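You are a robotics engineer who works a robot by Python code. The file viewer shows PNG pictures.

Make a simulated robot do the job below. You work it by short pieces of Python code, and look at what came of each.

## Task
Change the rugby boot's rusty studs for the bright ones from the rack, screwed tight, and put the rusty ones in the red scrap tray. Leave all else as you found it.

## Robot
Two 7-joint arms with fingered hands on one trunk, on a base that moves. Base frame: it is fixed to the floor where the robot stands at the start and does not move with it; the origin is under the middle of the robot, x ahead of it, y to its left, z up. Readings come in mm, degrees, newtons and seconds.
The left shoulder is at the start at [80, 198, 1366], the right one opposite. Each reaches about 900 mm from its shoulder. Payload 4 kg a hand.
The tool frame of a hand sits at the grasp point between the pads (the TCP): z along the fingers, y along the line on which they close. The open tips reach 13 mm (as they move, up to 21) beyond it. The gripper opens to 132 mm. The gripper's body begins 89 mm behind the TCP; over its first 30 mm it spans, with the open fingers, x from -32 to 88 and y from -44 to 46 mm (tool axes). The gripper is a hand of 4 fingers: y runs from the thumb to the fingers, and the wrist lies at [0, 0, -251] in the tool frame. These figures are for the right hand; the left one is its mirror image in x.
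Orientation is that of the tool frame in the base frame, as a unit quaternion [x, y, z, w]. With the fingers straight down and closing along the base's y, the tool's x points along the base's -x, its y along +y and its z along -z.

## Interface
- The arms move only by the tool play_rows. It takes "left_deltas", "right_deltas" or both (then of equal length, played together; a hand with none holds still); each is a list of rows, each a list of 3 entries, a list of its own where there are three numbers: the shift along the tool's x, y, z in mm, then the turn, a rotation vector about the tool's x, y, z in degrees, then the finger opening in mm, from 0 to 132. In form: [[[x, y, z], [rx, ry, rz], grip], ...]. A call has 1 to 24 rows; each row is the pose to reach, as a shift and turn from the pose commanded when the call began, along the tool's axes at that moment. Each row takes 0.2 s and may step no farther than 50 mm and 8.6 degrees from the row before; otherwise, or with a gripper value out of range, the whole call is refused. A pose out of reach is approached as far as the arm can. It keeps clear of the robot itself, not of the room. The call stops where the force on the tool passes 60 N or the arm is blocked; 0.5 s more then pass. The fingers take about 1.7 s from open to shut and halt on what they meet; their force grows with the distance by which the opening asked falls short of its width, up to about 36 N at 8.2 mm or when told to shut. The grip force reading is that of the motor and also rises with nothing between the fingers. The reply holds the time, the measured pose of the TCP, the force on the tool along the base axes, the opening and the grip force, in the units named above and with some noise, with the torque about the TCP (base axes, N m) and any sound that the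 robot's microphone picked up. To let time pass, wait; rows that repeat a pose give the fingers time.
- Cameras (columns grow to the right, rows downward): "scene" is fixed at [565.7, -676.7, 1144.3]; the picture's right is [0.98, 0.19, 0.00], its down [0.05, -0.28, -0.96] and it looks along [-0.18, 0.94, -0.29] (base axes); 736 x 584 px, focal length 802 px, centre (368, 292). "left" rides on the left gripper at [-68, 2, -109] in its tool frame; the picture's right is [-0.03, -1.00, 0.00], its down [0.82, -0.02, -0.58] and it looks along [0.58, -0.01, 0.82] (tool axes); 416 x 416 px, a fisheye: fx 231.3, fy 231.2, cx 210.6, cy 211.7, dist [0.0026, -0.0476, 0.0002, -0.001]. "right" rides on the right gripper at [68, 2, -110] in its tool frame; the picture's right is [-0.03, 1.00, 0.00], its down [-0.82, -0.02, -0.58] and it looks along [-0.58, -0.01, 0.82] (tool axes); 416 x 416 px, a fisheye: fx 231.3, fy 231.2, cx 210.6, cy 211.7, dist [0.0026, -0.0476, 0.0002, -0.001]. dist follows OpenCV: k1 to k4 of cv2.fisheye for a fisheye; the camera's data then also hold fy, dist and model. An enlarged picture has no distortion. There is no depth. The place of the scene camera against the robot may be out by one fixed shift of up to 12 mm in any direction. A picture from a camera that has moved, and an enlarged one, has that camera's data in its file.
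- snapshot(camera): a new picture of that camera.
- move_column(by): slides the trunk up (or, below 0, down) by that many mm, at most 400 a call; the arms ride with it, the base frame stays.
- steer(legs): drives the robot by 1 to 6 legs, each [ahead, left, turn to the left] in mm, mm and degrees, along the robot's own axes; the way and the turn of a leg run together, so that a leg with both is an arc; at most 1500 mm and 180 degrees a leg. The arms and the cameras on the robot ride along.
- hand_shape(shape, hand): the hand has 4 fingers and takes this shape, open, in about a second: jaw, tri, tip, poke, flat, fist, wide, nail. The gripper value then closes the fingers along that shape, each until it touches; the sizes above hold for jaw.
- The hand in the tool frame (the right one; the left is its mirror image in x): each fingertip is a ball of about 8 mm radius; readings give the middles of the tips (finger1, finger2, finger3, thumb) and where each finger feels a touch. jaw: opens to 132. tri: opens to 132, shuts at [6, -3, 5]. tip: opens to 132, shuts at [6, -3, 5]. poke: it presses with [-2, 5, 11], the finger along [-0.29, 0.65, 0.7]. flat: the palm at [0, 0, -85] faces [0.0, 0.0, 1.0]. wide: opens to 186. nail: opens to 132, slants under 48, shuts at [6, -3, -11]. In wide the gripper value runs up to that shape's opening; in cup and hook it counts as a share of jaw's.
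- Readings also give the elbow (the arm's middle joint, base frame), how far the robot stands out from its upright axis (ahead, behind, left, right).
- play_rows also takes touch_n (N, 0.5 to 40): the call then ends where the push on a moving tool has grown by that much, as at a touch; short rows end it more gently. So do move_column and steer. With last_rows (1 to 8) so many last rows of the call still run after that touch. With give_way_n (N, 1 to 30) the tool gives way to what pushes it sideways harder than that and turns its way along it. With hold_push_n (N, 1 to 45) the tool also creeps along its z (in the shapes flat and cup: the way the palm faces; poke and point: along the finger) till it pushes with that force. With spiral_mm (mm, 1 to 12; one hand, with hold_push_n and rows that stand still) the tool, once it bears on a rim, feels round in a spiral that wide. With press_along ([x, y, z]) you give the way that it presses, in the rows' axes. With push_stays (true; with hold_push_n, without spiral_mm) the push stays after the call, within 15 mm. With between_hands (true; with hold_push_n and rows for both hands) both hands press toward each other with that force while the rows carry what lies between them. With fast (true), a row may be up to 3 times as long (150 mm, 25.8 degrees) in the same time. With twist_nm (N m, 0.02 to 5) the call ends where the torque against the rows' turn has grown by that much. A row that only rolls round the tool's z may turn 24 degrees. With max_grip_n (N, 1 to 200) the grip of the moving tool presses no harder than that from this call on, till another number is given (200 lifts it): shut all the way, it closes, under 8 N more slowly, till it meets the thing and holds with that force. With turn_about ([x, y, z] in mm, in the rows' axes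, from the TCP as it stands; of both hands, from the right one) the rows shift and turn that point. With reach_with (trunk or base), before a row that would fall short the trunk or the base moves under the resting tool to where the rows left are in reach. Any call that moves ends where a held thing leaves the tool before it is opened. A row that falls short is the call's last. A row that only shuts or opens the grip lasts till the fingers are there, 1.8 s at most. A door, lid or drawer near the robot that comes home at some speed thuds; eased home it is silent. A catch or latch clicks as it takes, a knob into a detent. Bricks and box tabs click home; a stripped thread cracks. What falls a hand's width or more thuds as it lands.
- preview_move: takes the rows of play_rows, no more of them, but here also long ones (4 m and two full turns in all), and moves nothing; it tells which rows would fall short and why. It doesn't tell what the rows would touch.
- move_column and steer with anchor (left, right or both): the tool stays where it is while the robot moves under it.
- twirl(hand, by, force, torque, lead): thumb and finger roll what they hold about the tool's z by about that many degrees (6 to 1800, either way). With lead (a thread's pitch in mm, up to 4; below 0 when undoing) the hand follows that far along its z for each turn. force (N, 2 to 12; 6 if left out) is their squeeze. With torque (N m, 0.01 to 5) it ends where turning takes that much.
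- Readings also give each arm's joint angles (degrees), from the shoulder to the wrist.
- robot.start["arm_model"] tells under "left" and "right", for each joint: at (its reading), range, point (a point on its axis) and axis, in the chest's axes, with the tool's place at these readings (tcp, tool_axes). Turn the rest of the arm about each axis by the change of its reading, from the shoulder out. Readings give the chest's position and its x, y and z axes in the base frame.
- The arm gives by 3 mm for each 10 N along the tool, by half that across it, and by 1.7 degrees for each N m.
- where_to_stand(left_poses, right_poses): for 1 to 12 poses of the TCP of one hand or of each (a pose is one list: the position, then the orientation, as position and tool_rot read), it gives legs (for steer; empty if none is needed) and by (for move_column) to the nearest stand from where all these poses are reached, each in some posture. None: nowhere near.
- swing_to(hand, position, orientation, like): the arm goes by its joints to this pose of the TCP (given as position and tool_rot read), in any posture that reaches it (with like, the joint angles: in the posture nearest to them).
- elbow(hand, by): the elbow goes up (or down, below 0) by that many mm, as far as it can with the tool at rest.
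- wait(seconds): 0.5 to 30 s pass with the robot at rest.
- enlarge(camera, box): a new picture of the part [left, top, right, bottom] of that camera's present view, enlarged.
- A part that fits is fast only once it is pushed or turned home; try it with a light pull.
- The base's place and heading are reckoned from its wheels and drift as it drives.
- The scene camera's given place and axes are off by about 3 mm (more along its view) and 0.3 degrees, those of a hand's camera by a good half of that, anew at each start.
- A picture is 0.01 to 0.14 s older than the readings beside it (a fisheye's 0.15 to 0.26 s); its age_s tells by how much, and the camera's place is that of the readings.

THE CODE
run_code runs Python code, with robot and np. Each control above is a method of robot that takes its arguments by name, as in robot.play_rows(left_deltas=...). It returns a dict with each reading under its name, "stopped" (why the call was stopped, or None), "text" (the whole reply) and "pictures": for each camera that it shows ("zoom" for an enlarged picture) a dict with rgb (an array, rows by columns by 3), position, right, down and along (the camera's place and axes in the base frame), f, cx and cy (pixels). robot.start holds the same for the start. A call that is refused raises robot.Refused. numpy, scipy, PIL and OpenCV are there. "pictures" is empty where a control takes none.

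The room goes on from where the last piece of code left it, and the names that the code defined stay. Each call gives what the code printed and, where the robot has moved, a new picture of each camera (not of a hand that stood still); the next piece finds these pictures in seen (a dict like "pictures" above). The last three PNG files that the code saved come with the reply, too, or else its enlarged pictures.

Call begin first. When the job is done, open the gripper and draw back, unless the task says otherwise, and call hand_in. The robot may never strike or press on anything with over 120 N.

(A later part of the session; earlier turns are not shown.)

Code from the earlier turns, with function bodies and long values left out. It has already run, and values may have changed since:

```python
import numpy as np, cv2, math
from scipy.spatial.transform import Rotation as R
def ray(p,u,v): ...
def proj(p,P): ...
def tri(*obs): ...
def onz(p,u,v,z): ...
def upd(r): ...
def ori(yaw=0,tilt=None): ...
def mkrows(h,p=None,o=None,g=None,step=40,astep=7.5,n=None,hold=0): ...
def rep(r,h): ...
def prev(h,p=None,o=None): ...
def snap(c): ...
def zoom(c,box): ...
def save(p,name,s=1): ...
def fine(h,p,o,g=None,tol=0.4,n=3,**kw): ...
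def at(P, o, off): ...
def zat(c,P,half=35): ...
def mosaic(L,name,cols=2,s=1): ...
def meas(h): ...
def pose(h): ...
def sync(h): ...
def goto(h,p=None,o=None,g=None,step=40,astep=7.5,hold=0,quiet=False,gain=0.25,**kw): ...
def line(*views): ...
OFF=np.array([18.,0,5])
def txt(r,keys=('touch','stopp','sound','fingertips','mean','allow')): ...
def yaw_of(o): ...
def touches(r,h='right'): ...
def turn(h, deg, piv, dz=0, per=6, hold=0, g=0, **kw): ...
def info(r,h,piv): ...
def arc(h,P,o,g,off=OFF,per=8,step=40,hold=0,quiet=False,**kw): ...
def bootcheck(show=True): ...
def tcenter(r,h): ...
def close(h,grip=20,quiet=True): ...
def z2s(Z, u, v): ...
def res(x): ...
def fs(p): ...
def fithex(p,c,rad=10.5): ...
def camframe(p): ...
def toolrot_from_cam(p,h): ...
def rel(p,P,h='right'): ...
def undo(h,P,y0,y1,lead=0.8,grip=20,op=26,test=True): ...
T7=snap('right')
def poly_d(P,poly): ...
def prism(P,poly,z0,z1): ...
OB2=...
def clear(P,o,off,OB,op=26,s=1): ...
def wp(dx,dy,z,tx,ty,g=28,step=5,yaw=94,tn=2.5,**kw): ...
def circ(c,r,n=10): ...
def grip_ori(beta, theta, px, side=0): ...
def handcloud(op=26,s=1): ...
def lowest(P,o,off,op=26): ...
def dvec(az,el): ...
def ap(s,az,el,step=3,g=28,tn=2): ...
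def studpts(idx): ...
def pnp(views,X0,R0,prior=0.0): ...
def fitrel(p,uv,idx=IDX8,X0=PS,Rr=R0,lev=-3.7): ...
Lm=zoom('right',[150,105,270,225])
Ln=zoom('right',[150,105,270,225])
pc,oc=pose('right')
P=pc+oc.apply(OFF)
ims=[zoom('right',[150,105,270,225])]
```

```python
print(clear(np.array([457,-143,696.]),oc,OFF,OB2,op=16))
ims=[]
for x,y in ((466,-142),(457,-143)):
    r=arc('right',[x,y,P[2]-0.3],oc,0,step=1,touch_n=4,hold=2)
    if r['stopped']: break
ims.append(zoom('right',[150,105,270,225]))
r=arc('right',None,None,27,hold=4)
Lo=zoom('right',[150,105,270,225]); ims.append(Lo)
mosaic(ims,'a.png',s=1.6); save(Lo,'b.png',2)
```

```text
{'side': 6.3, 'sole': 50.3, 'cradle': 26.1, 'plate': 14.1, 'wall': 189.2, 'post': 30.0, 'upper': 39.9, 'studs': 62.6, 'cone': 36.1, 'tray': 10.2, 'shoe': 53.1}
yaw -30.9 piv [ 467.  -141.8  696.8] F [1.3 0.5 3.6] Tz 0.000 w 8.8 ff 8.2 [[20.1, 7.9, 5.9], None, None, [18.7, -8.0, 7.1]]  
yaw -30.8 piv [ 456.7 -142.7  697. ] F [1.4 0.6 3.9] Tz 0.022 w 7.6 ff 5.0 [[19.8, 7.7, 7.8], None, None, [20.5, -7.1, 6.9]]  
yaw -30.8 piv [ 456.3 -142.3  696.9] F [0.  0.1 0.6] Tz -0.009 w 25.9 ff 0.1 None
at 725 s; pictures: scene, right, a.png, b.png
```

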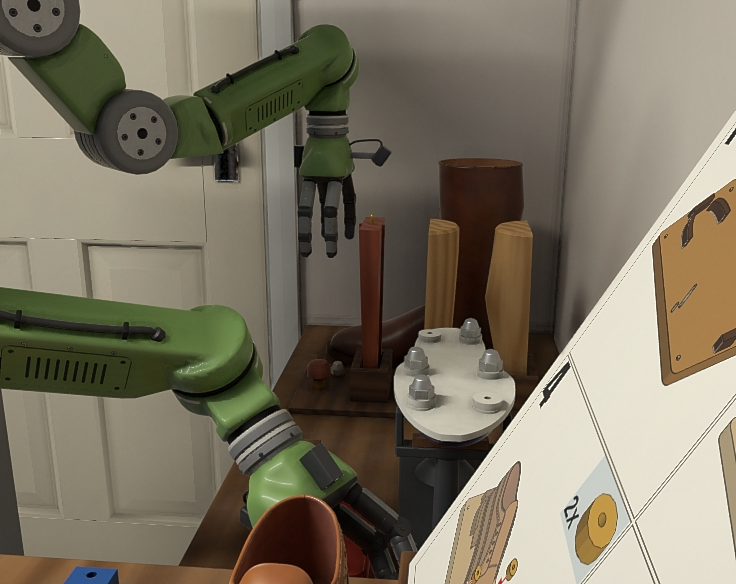

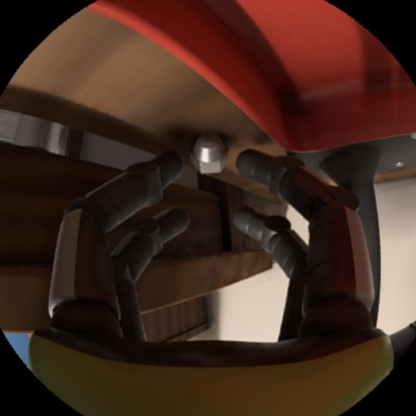

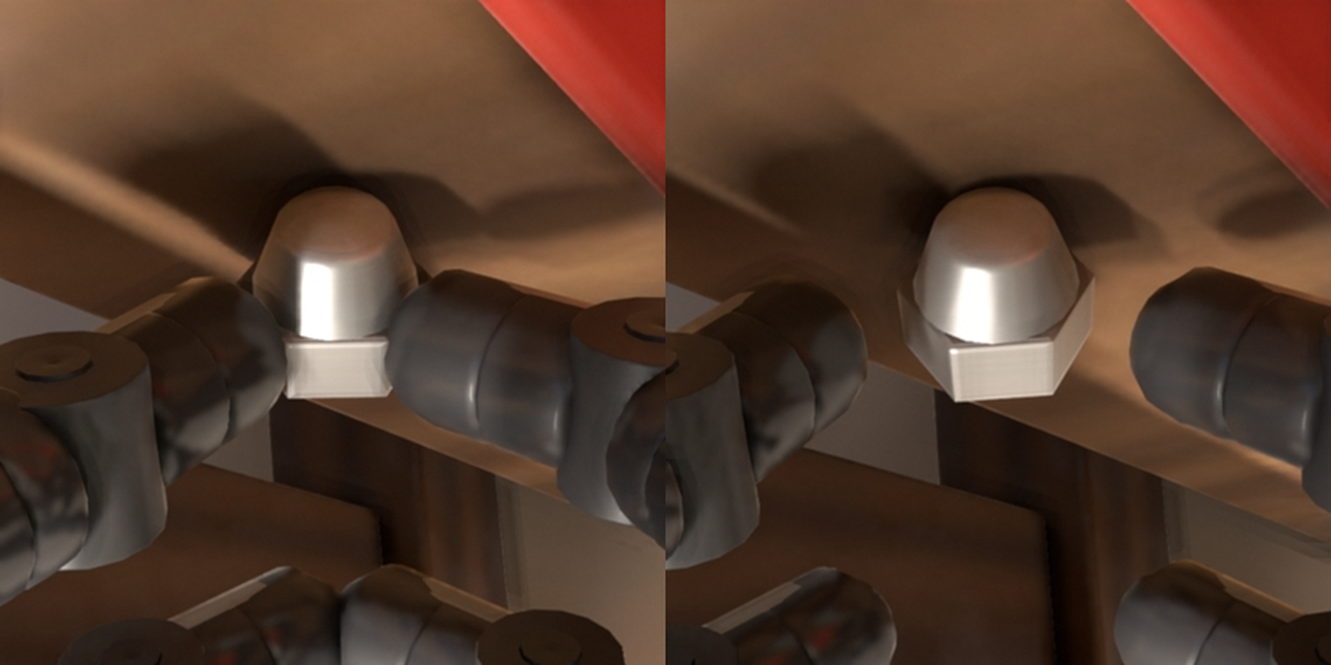

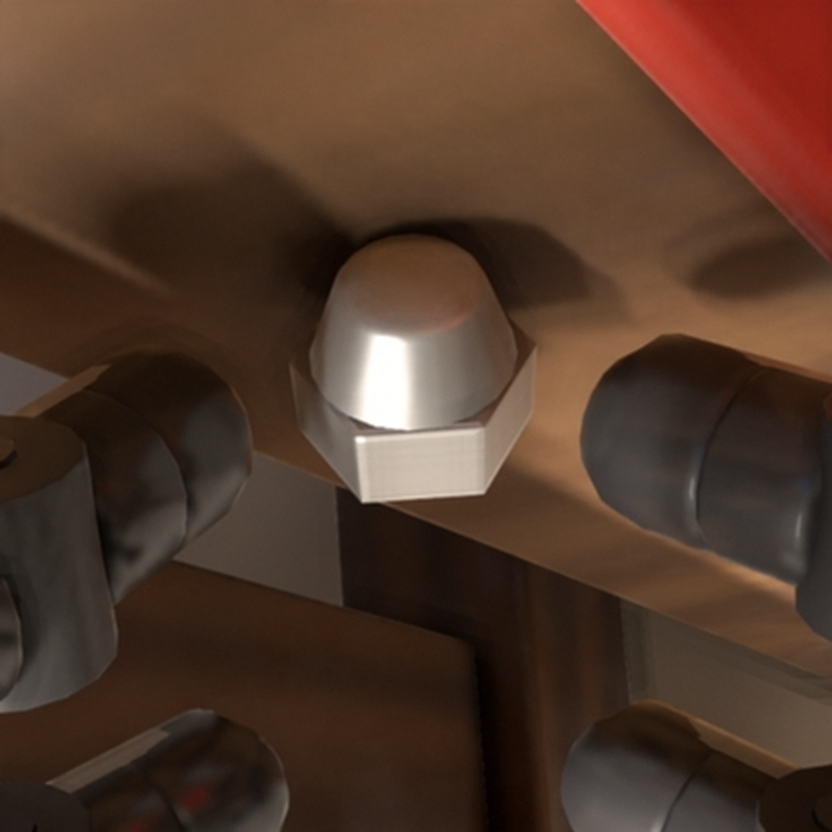

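```python
uv=np.array([(289,364),(357,436),(486,426),(537,346),(299,427),(362,503),(484,493),(533,411)])/2
IDXb=[(0,0),(1,0),(2,0),(3,0),(0,1),(1,1),(2,1),(3,1)]
Xs,Rs,d=fitrel(Lo,uv,IDXb,X0=np.array([455,-142,689.]))
pc,oc=pose('right'); T_=pc+oc.apply(OFF+d); print('target',T_)
for beta,th,side in ((152,45,0),(152,42,0),(155,45,0),(150,48,0)):
    o=grip_ori(beta,th,18,side); P=T_.copy(); P[2]+=681-lowest(P,o,OFF); print(beta,th,P,{a:b for a,b in clear(P,o,OFF,OB2,op=26).items() if b<10})
```

```text
hex top centre [ 456.8 -141.3  687.7] axis [-0.798, 0.439, -0.413] az 151.1 tilt 114.4 rms 0.53
tool shift [4.  0.2 5.2] in base axes [ 1.   0.1 -6.5]
target [ 457.9 -142.8  689.6]
152 45 [ 457.9 -142.8  690.5] {'side': 6.7, 'plate': 4.8, 'tray': 8.3}
152 42 [ 457.9 -142.8  690.6] {'side': 5.0, 'plate': 5.3, 'tray': 9.8}
155 45 [ 457.9 -142.8  690.5] {'side': 5.1, 'plate': 5.6, 'tray': 6.1}
150 48 [ 457.9 -142.8  690.3] {'side': 9.6, 'plate': 3.8, 'tray': 8.2}
at 725 s; pictures: none, as the robot has not moved
```

```python
oG3=grip_ori(151,47,18,0)
r=arc('right',[458.2,-143,695],oG3,27,per=1,step=1,touch_n=2)
r=arc('right',[458.2,-143,687],oG3,27,step=0.5,touch_n=1.5)
ims=[zoom('right',[150,105,270,225])]
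mosaic(ims,'a.png',cols=1,s=2)
```

```text
yaw -28.7 piv [ 458.9 -142.7  694.5] F [-0.5 -0.3 -0.3] Tz -0.014 w 25.9 ff 0.1 None  
yaw -28.6 piv [ 458.  -141.7  690.6] F [-0.2 -0.1  0.7] Tz 0.018 w 28.1 ff 0.2 [[23.0, 21.1, 13.6], None, None, None] stopped in row 10 (right hand): the force on the tool changed by as much as was asked; the commanded pose now lies on the row's line, as far along as the tool got
at 729 s; pictures: scene, right, a.png
```

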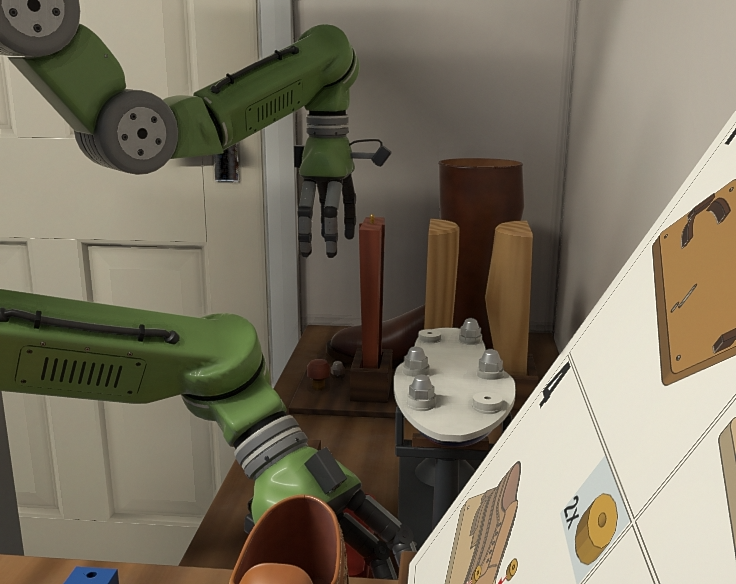

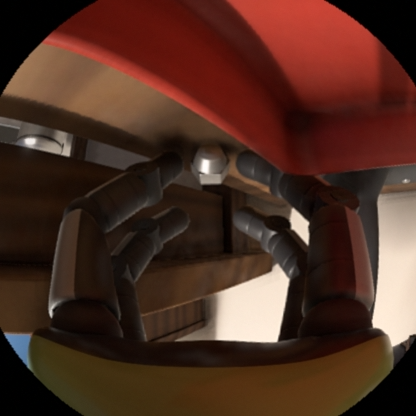

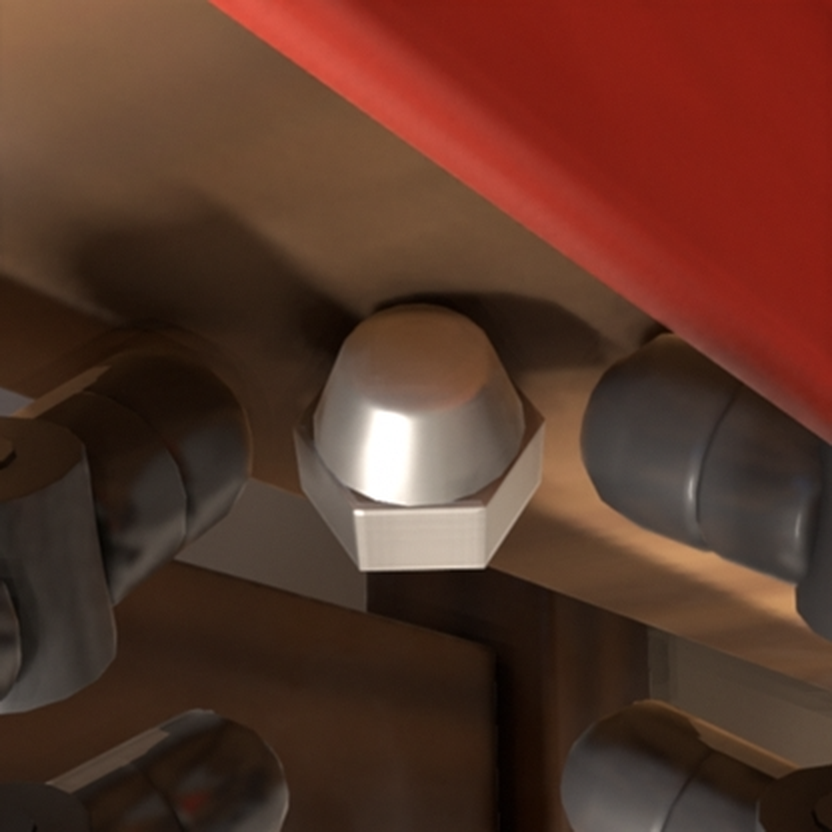

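```python
pc,oc=pose('right'); P=pc+oc.apply(OFF)
r=arc('right',P+[0,0,0.4],oc,27,quiet=True)
for i in range(6):
    r=arc('right',None,None,0,hold=2,max_grip_n=5,quiet=True)
    if r['right_finger_force']>4: break
r=arc('right',None,None,0,hold=3,max_grip_n=8)
ims=[zoom('right',[150,105,270,225])]
r=arc('right',P+[-1,0,6],oc,0,step=0.8,touch_n=3,hold=4)
ims.append(zoom('right',[150,105,270,225])); mosaic(ims,'a.png',s=1.6)
```

```text
yaw -28.6 piv [ 459.1 -142.5  690.8] F [-0.2  0.1 -0. ] Tz -0.020 w 10.3 ff 3.5 [[19.1, 11.8, 6.0], None, None, [19.1, -9.1, 6.0]]  
yaw -28.6 piv [ 456.1 -143.1  696.4] F [ 0.2  0.  -0.3] Tz 0.001 w 10.3 ff 3.6 [[19.3, 12.3, 5.5], None, None, [18.8, -8.8, 6.4]]
at 738 s; pictures: scene, right, a.png
```

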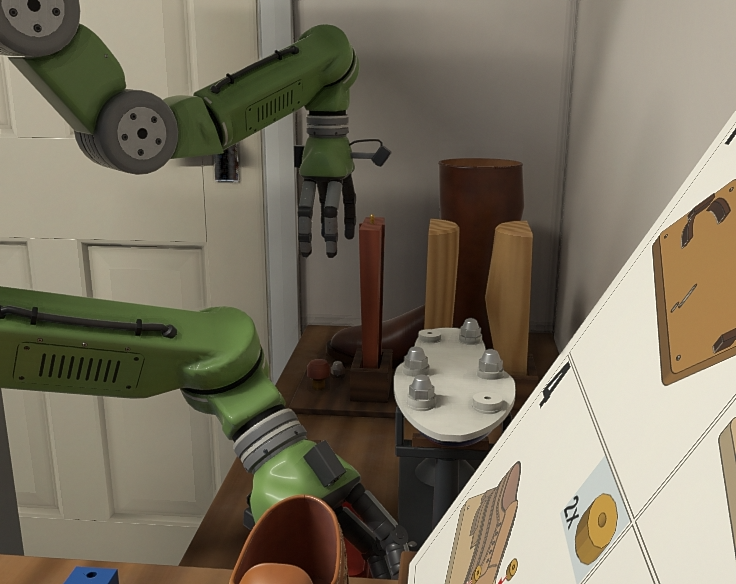

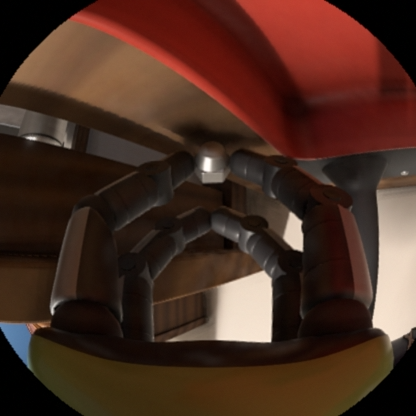

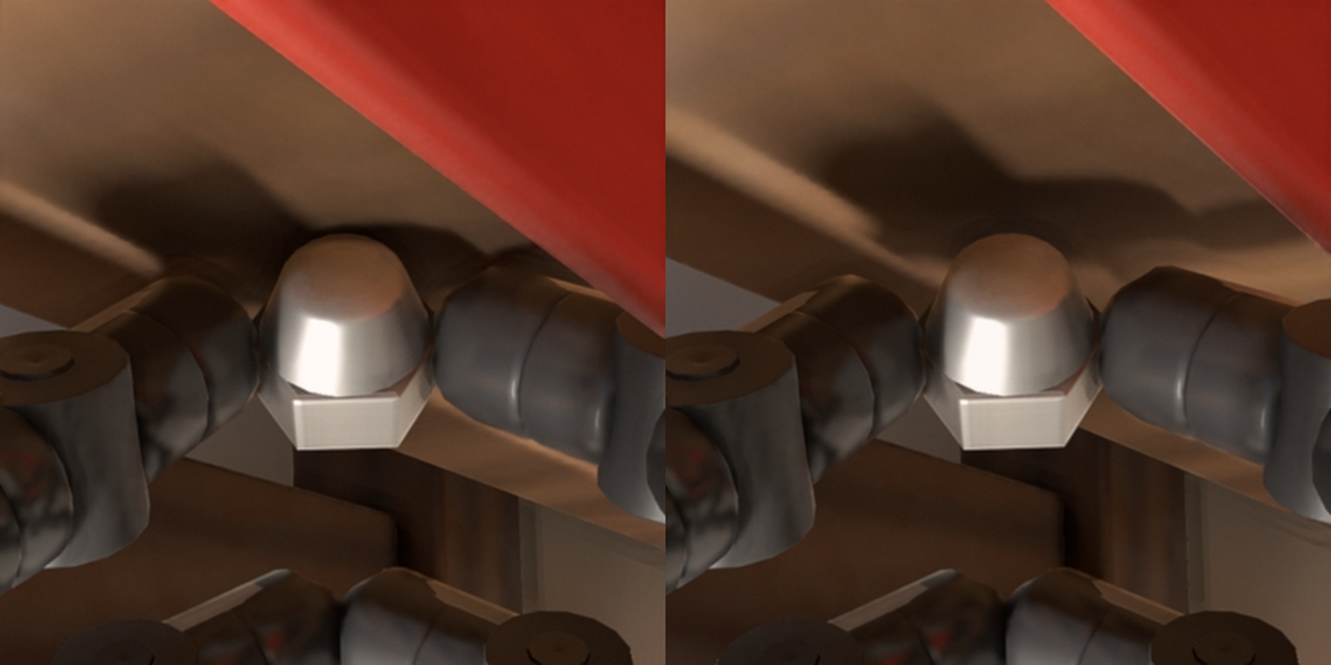

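```python
for i in range(4):
    r=arc('right',None,None,0,hold=3,max_grip_n=9)
    if r['right_finger_force']>8: break
ims=[zoom('right',[150,105,270,225])]
for Pn in ([445,-135,722],[425,-122,745]):
    print(min(clear(np.array(Pn,float),oc,OFF,OB2,op=20).items(),key=lambda a:a[1]))
    r=arc('right',Pn,oc,0,step=3,touch_n=3)
    if r['stopped']: break
ims.append(zoom('right',[150,105,270,225])); mosaic(ims,'a.png',s=1.6)
```

```text
yaw -28.6 piv [ 456.1 -143.1  696.4] F [-0.1 -0.1 -0.2] Tz -0.021 w 10.1 ff 4.3 [[18.7, 11.6, 6.9], None, None, [18.7, -9.4, 5.6]]  
yaw -28.6 piv [ 456.1 -143.1  696.4] F [-0.2  0.2 -0.3] Tz 0.011 w 10.1 ff 3.6 [[19.4, 12.0, 7.2], None, None, [19.1, -8.9, 6.5]]  
yaw -28.6 piv [ 456.1 -143.1  696.4] F [ 0.2 -0.  -0.1] Tz 0.030 w 10.1 ff 3.7 [[18.7, 11.3, 7.3], None, None, [18.8, -8.3, 5.4]]  
yaw -28.6 piv [ 456.1 -143.1  696.4] F [-0.3  0.3  0.1] Tz 0.001 w 10.1 ff 4.0 [[19.2, 11.1, 7.7], None, None, [18.7, -9.3, 6.0]]  
('cradle', 9.4)
yaw -28.4 piv [ 445.6 -136.4  722.2] F [0.5 0.2 0.5] Tz -0.016 w 10.2 ff 4.1 [[19.1, 11.2, 7.4], None, None, [19.6, -9.2, 6.2]]  
('cradle', 12.5)
yaw -28.5 piv [ 425.5 -122.7  744.9] F [0.7 0.1 0.5] Tz -0.016 w 10.5 ff 4.1 [[18.7, 12.3, 7.2], None, None, [18.9, -8.4, 5.8]]
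at 747 s; pictures: scene, right, a.png
```

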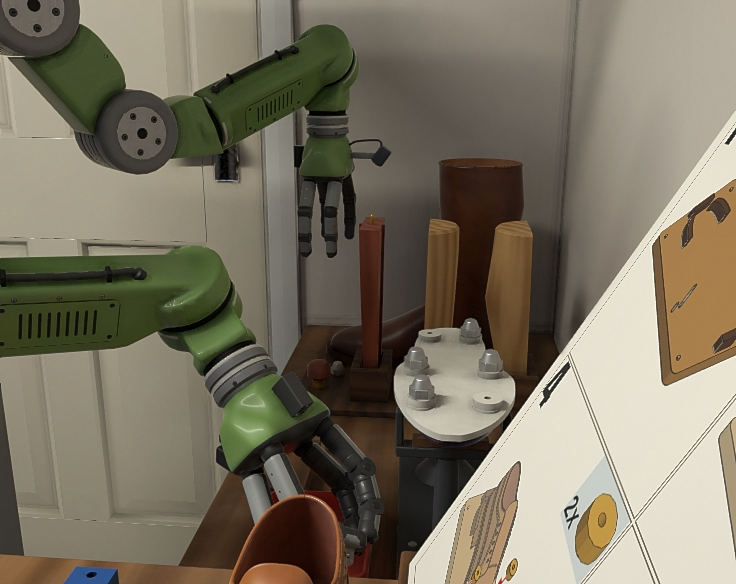

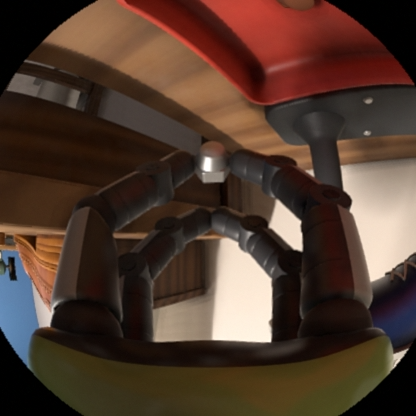

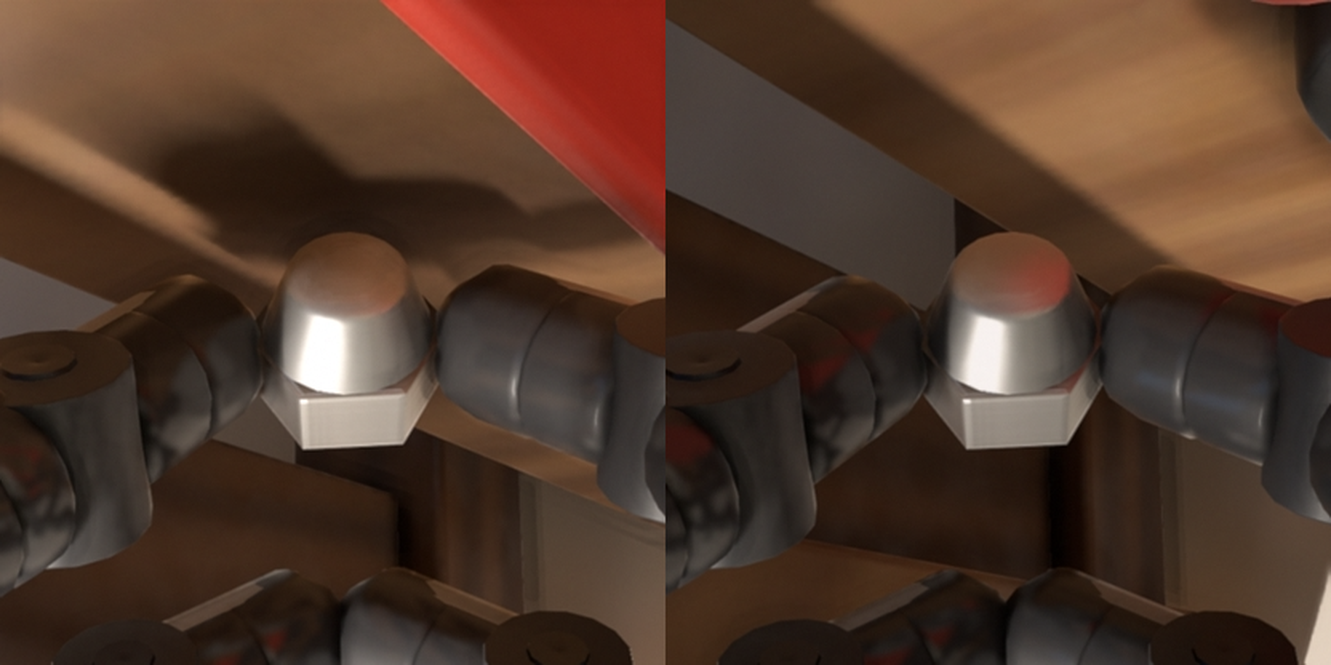

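```python
r=arc('right',[385,-70,745],grip_ori(160,30,18,0),0,step=10,per=3,touch_n=5)
r=arc('right',[378,20,745],grip_ori(175,10,18,0),0,step=12,per=3,touch_n=5)
r=arc('right',[372,110,730],ori(5.7),0,step=12,per=3,touch_n=5)
print(r['right_joint angles'])
Lp=zoom('right',[150,105,270,225]); Lp0=snap('right'); save(Lp,'a.png',2); save(Lp0,'b.png',2)
Ls=zat('scene',[372,110,715],40); save(Ls,'c.png')
```

```text
yaw -20.2 piv [386.5 -70.2 744.4] F [ 0.1 -0.1 -0.1] Tz -0.001 w 10.0 ff 4.2 [[17.7, 11.1, 5.7], None, None, [18.6, -10.2, 6.9]]  
yaw -5.3 piv [378.2  20.6 745.7] F [ 0.2  0.7 -0.6] Tz 0.012 w 10.4 ff 4.0 [[19.1, 11.7, 5.5], None, None, [19.1, -8.3, 5.8]]  
yaw 5.4 piv [373.7 108.9 730. ] F [ 0.2 -0.3 -0.2] Tz 0.034 w 10.4 ff 4.3 [[18.8, 11.6, 6.1], None, None, [18.7, -9.5, 6.2]]  
[-44.4, 14.0, 5.9, 70.4, 145.0, 109.6, 93.7]
at 759 s; pictures: scene, right, a.png, b.png, c.png
```

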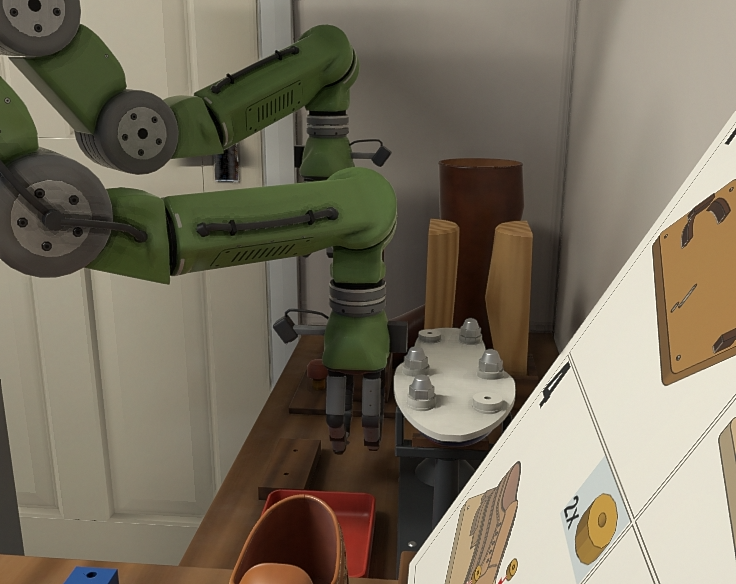

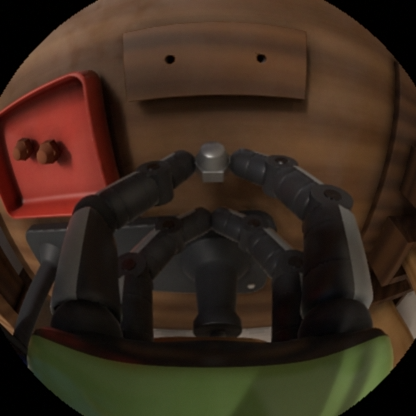

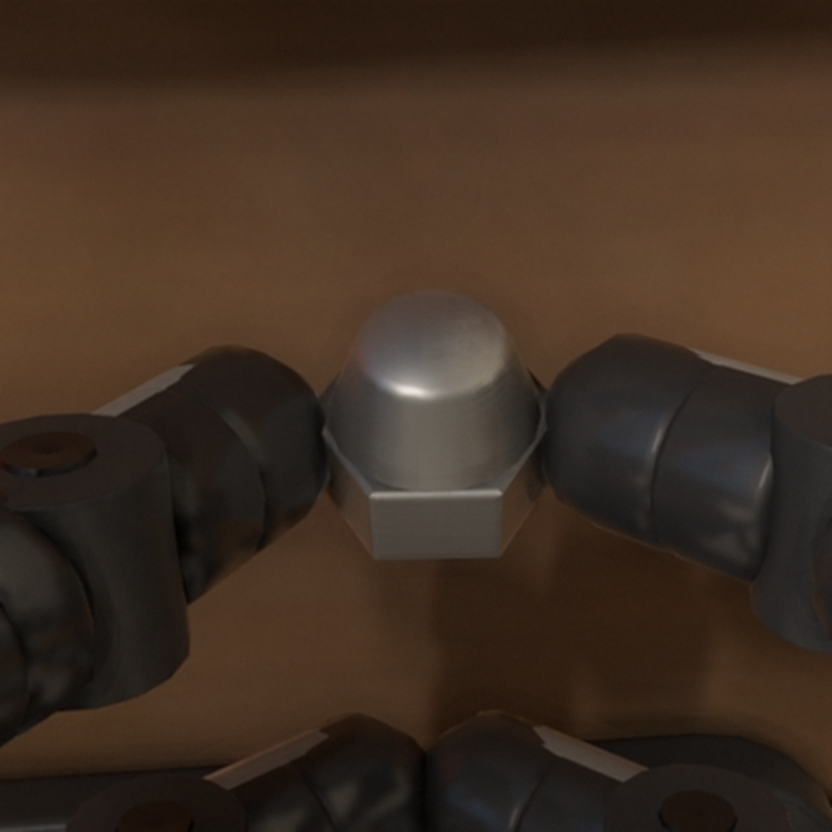

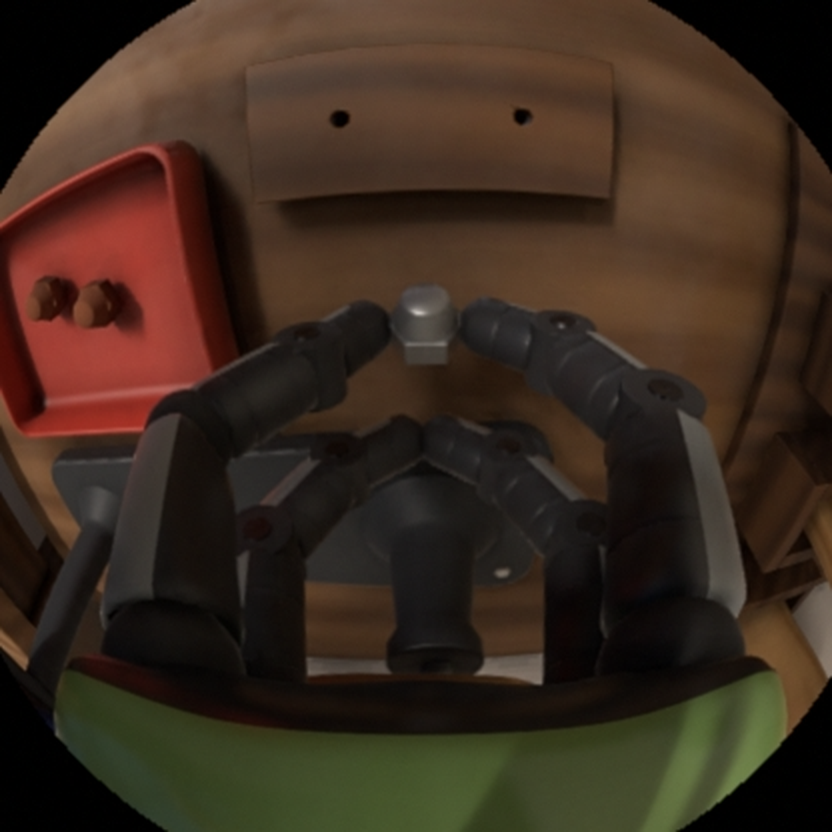

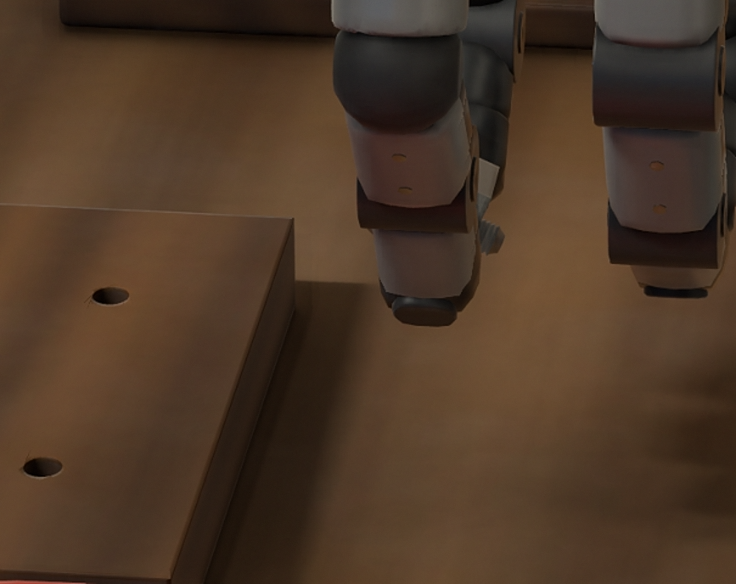

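```python
Lsf=fs(Ls)
print('holes',tri((Lp0,340/2,118/2),(Lsf,43,467),(T7,673/2,269/2)),tri((Lp0,522/2,116/2),(Lsf,111,296),(T7,733/2,315/2)))
print('corners',tri((Lp0,610/2,198/2),(Lsf,294,218)),tri((Lp0,257/2,203/2),(Lsf,173,578)))
for z in (696,698): print(z,onz(Lp0,340/2,118/2,z),onz(Lp0,522/2,116/2,z),onz(Lp0,610/2,198/2,z),onz(Lp0,257/2,203/2,z),onz(Lp0,430/2,189/2,z))
uv=np.array([(324,428),(372,493),(502,491),(545,424),(376,558),(500,556)])/2
IDXc=[(0,0),(1,0),(2,0),(3,0),(1,1),(2,1)]
pc,oc=pose('right'); P=pc+oc.apply(OFF)
a_=dvec(185,23); x_=dvec(275,0); R1=R.from_matrix(np.array([x_,np.cross(a_,x_),a_]).T)
Xs,Rs,d=fitrel(Lp,uv,IDXc,X0=P,Rr=R1)
```

```text
holes (array([317.5,  80.3, 693.9]), array([0.8, 0.9, 1.5])) (array([312.4, 136.2, 693.1]), array([0.9, 0.8, 1.6]))
corners (array([334. , 170.3, 692.8]), array([0.2, 0.2])) (array([344.9,  54. , 694.2]), array([0., 0.]))
696 [317.   81.2 696. ] [311.9 136.2 696. ] [334. 169. 696.] [344.7  54.6 696. ] [339.6 110.1 696. ]
698 [317.1  81.6 698. ] [312.1 135.8 698. ] [333.8 168.1 698. ] [344.4  55.3 698. ] [339.4 110.  698. ]
hex top centre [375.9 111.1 720.4] axis [-0.966, -0.08, 0.244] az -175.2 tilt 75.9 rms 1.48
tool shift [-4.7  1.8  9.7] in base axes [ 4.5  2.3 -9.7]
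at 759 s; pictures: none, as the robot has not moved
```

```python
r=arc('right',[350.3,109,704],ori(5.7),0,step=3,touch_n=2.5)
Lq=zoom('right',[150,85,270,205]); Ls=zat('scene',[350,109,698],30); save(Lq,'a.png',2); save(Ls,'c.png',1.3)
```

```text
yaw 5.4 piv [352.5 108.8 704.9] F [-0.4 -0.1  0.4] Tz 0.019 w 10.4 ff 4.0 [[18.4, 11.4, 6.1], None, None, [18.6, -8.9, 6.2]]
at 762 s; pictures: scene, right, a.png, c.png
```

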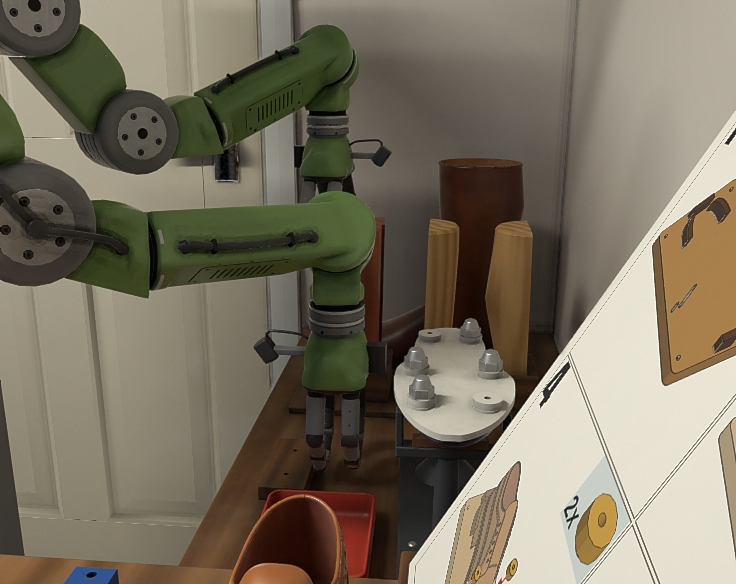

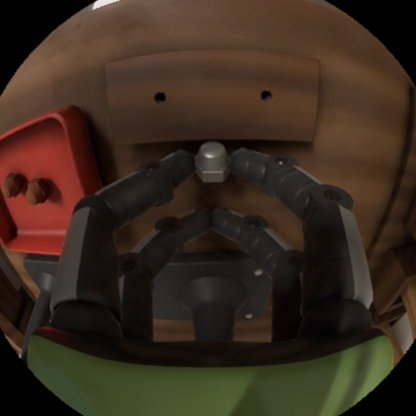

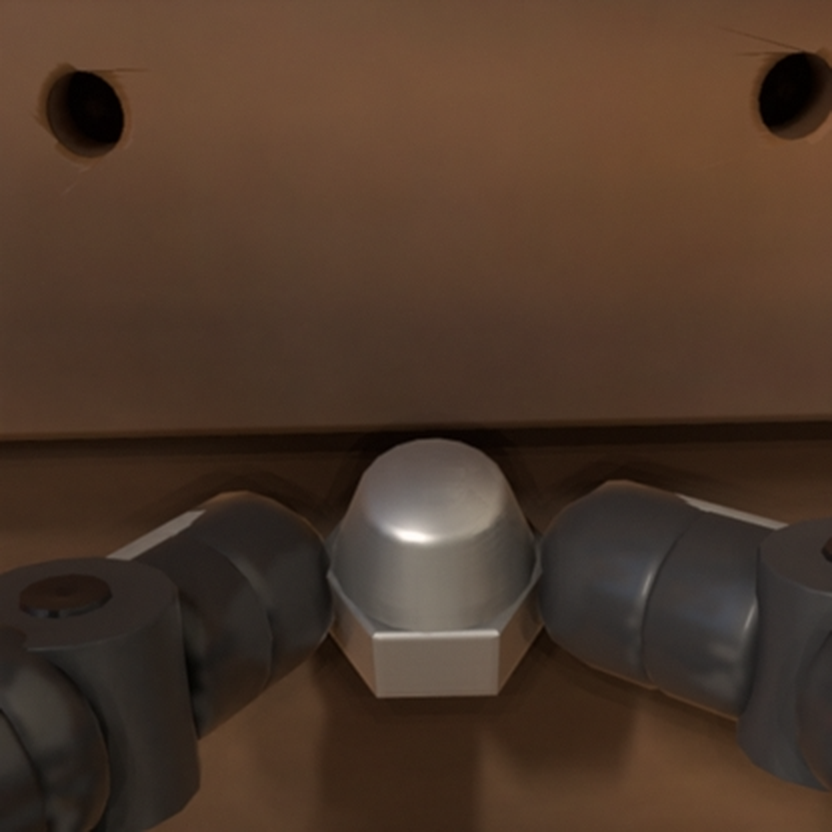

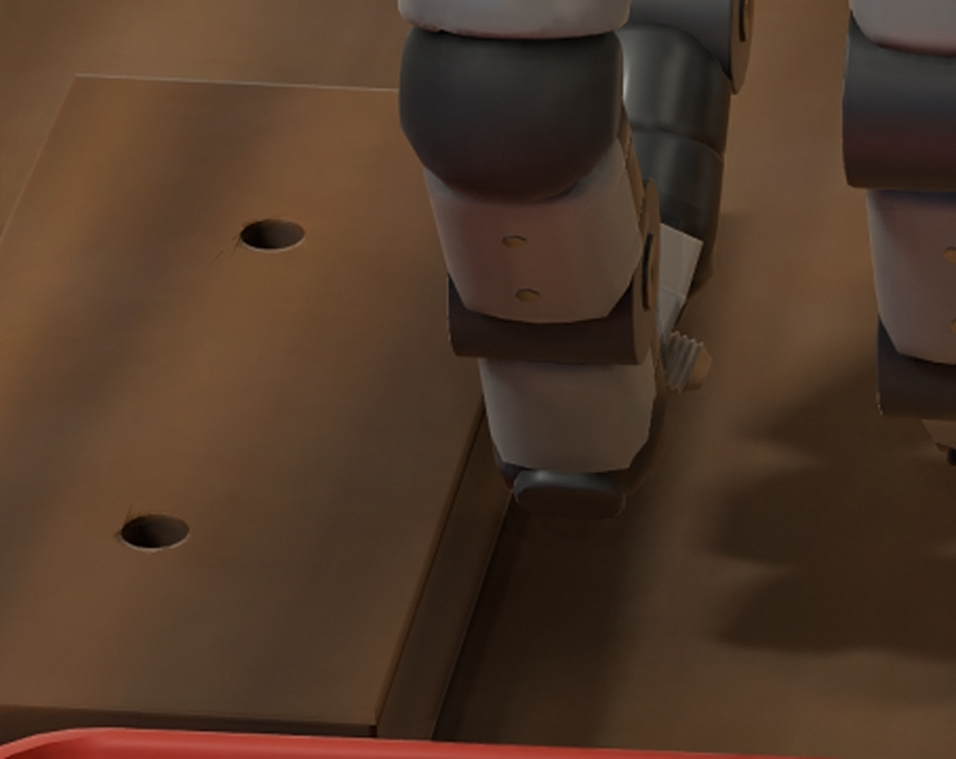

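```python
for z in (693.5,694.5,695.5):
    h1=onz(Lq,86/2,113/2,z); h2=onz(Lq,797/2,96/2,z); E=onz(Lq,430/2,427/2,z)
    print(z,np.linalg.norm(h1-h2),E,'tool',rel(Lq,E)+[68.5,1.8,-110])
E=onz(Lq,430/2,427/2,694.5); ex=(rel(Lq,E)+[68.5,1.8,-110])[0]
pc,oc=pose('right'); P=pc+oc.apply(OFF); print(P)
P=P+oc.apply([ex-18-9.6,0,0]); print(P)
ims=[];ss=[]
for z in (700,697,695):
    r=arc('right',[P[0],P[1],z],ori(5.7),0,step=0.7,touch_n=2.5,hold=2)
    ims.append(zoom('right',[160,105,260,205])); ss.append(zat('scene',[350,109,698],30))
    if r['stopped']: break
mosaic(ims,'a.png',cols=3,s=1.2); save(ss[-1],'c.png')
```

```text
693.5 56.494398713990066 [340.9 107.9 693.5] tool [29.5  1.7 14.7]
694.5 56.04171923711515 [340.6 107.8 694.5] tool [29.8  1.7 13.7]
695.5 55.589039760240226 [340.3 107.8 695.5] tool [30.1  1.7 12.7]
[350.3 109.  704. ]
[348.1 108.8 704. ]
yaw 5.4 piv [350.2 108.9 701. ] F [0.6 0.4 0.1] Tz 0.006 w 10.5 ff 4.2 [[19.2, 12.3, 6.2], None, None, [19.2, -8.9, 5.7]]  
yaw 5.3 piv [351.2 107.8 697.9] F [1.7 0.4 1.6] Tz 0.005 w 10.1 ff 8.7 [[19.6, 12.3, 6.1], None, None, [17.9, -8.6, 4.8]]  
yaw 5.5 piv [349.1 107.6 695.7] F [1.6 0.1 0.9] Tz 0.019 w 9.4 ff 4.2 [[18.5, 11.3, 5.9], None, None, [17.9, -8.3, 3.5]]
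at 767 s; pictures: scene, right, a.png, c.png
```

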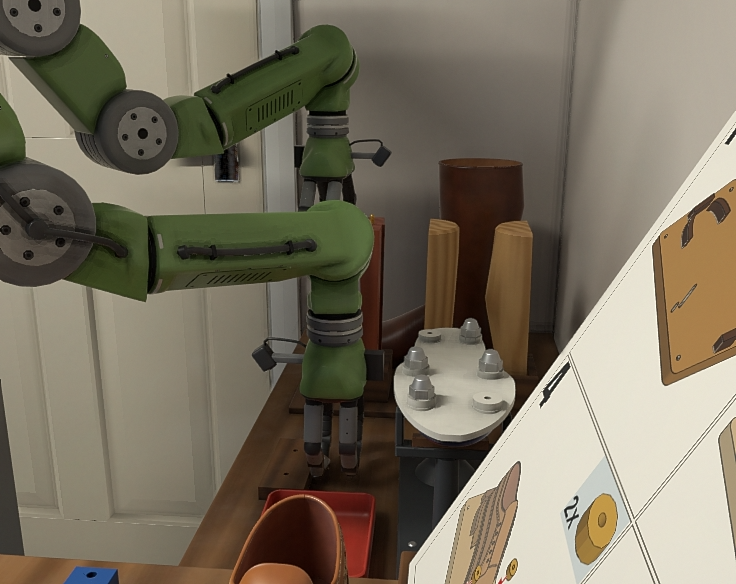

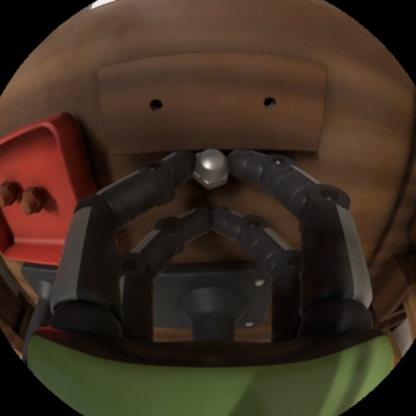

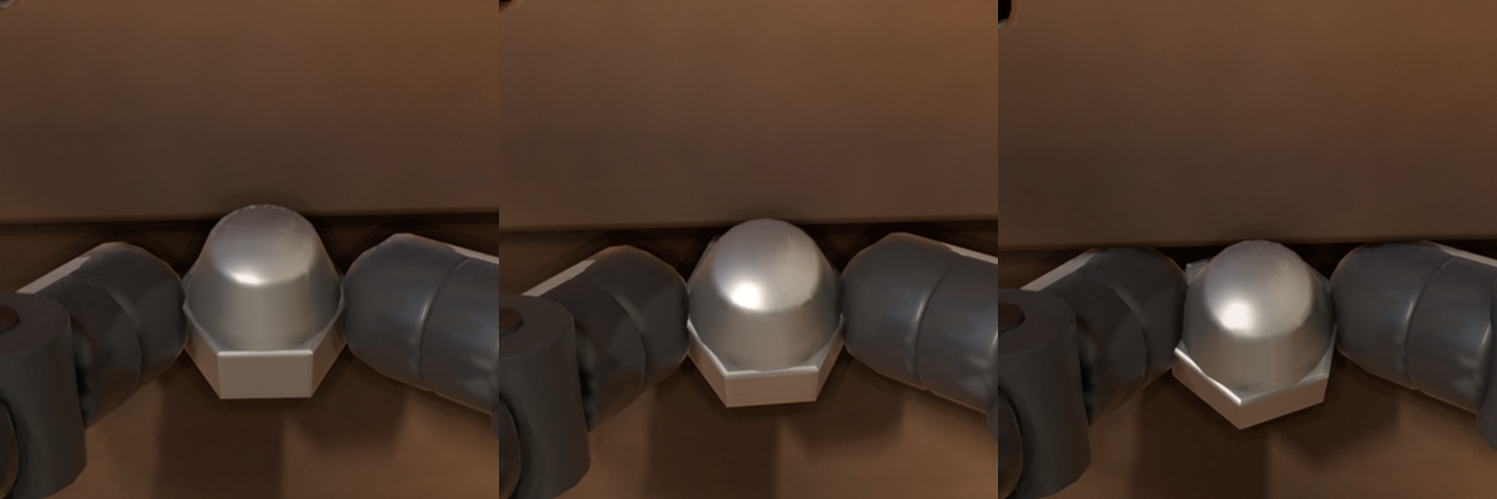

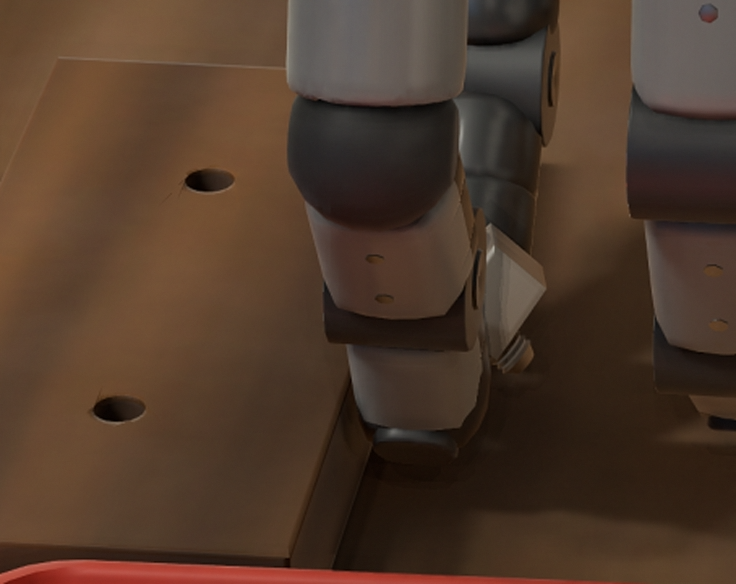

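```python
ims=[];ss=[]
for z in (693.5,692,690.5):
    r=arc('right',[P[0],P[1],z],ori(5.7),0,step=0.5,touch_n=2.5,hold=2)
    ims.append(zoom('right',[160,105,260,205])); ss.append(zat('scene',[350,109,698],30))
    if r['stopped'] or r['right_mean force'][2]>3: break
mosaic(ims,'a.png',cols=3,s=1.2); save(ss[-1],'c.png')
```

```text
yaw 5.4 piv [348.  107.3 693.5] F [ 1.3 -0.   0.3] Tz 0.007 w 9.5 ff 3.9 [[18.7, 10.9, 6.5], None, None, [17.5, -8.3, 3.8]]  
yaw 5.5 piv [349.1 107.9 692.3] F [0.8 0.4 0.4] Tz -0.015 w 9.5 ff 3.8 [[19.2, 11.1, 5.6], None, None, [18.1, -7.3, 3.8]]  
yaw 5.4 piv [351.3 107.8 690.1] F [ 0.1 -0.  -0.3] Tz 0.029 w 10.1 ff 4.0 [[19.1, 10.9, 6.3], None, None, [16.9, -7.6, 4.0]]
at 771 s; pictures: scene, right, a.png, c.png
```

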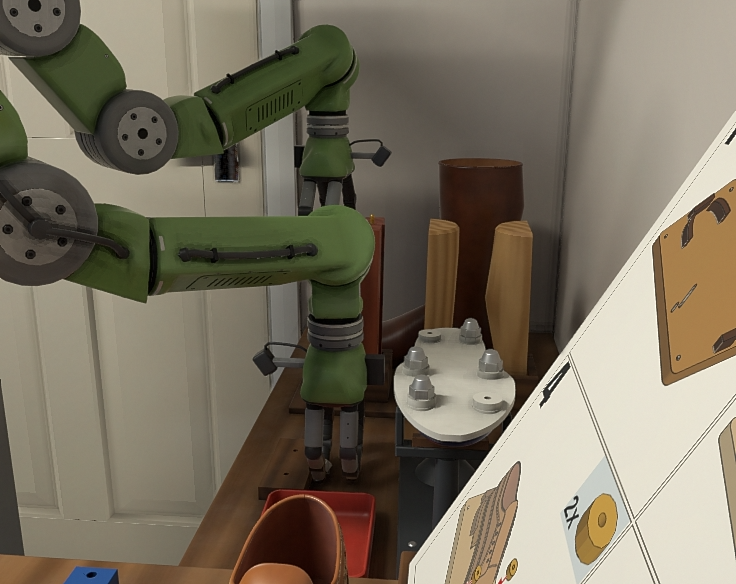

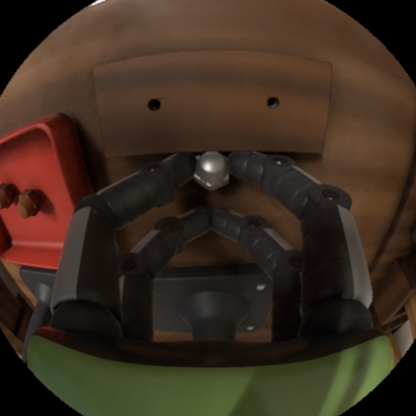

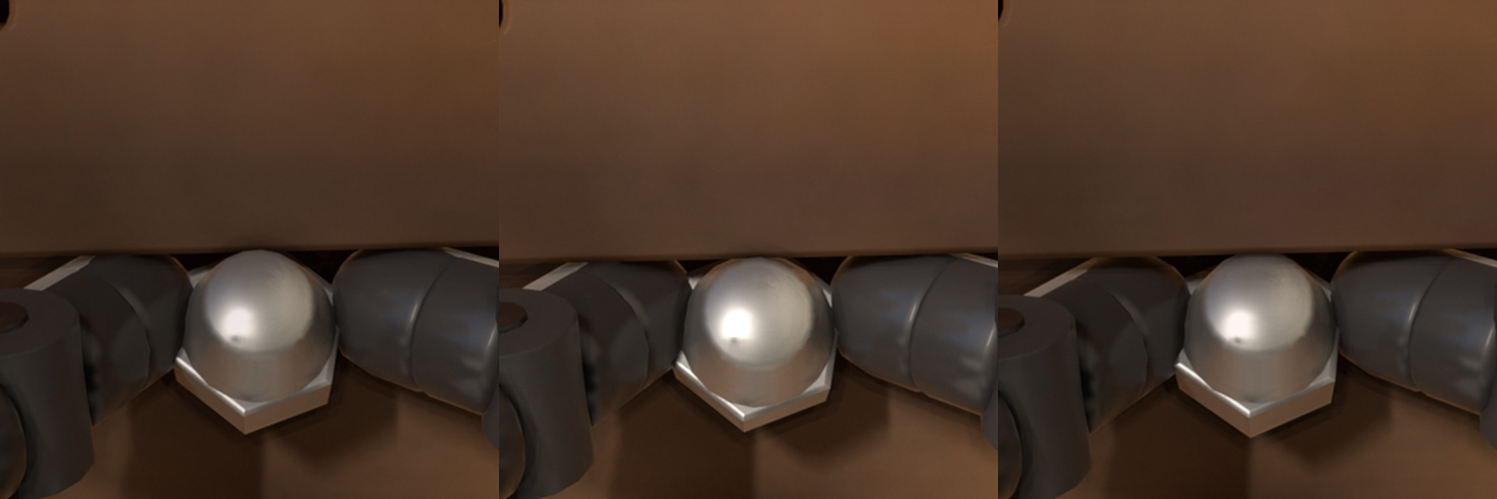

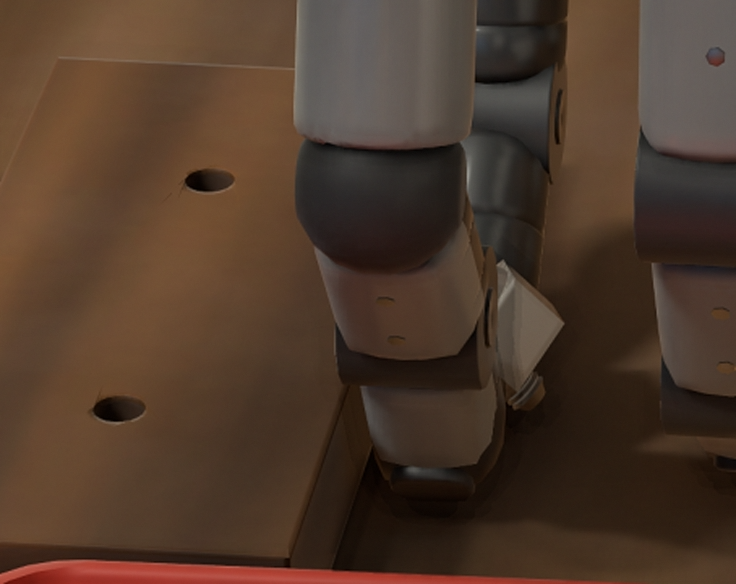

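```python
ims=[]
r=arc('right',[P[0],P[1],692.3],ori(5.7),0,step=0.6,touch_n=2.5)
for dx in (1.2,2.4,3.6):
    r=arc('right',[P[0]-dx,P[1],692.3],ori(5.7),0,step=0.4,touch_n=2.5,hold=2)
    ims.append(zoom('right',[160,105,260,205]))
    if r['stopped'] or r['right_mean force'][0]>3: break
mosaic(ims,'a.png',cols=3,s=1.2); save(zat('scene',[350,109,698],30),'c.png')
```

```text
yaw 5.4 piv [349.7 107.7 693.1] F [ 1.1  0.  -0.8] Tz -0.012 w 10.1 ff 3.9 [[18.8, 10.8, 6.0], None, None, [17.4, -7.8, 3.8]]  
yaw 5.4 piv [349.6 107.6 692.9] F [ 0.6  1.2 -0.6] Tz 0.010 w 10.4 ff 4.4 [[19.7, 11.2, 5.7], None, None, [16.8, -7.5, 4.0]]  
yaw 5.3 piv [347.6 106.8 692.9] F [ 2.5  0.7 -0.3] Tz -0.021 w 8.7 ff 8.7 [[19.2, 11.1, 6.4], None, None, [18.5, -7.8, 4.2]]  
yaw 5.5 piv [347.3 106.9 693.1] F [2.8 1.4 0.1] Tz 0.000 w 9.2 ff 9.3 [[18.8, 11.2, 4.4], None, None, [17.2, -7.6, 4.3]] stopped in row 3 (right hand): the force on the tool changed by as much as was asked; the commanded pose now lies on the row's line, as far along as the tool got
at 776 s; pictures: scene, a.png, c.png
```

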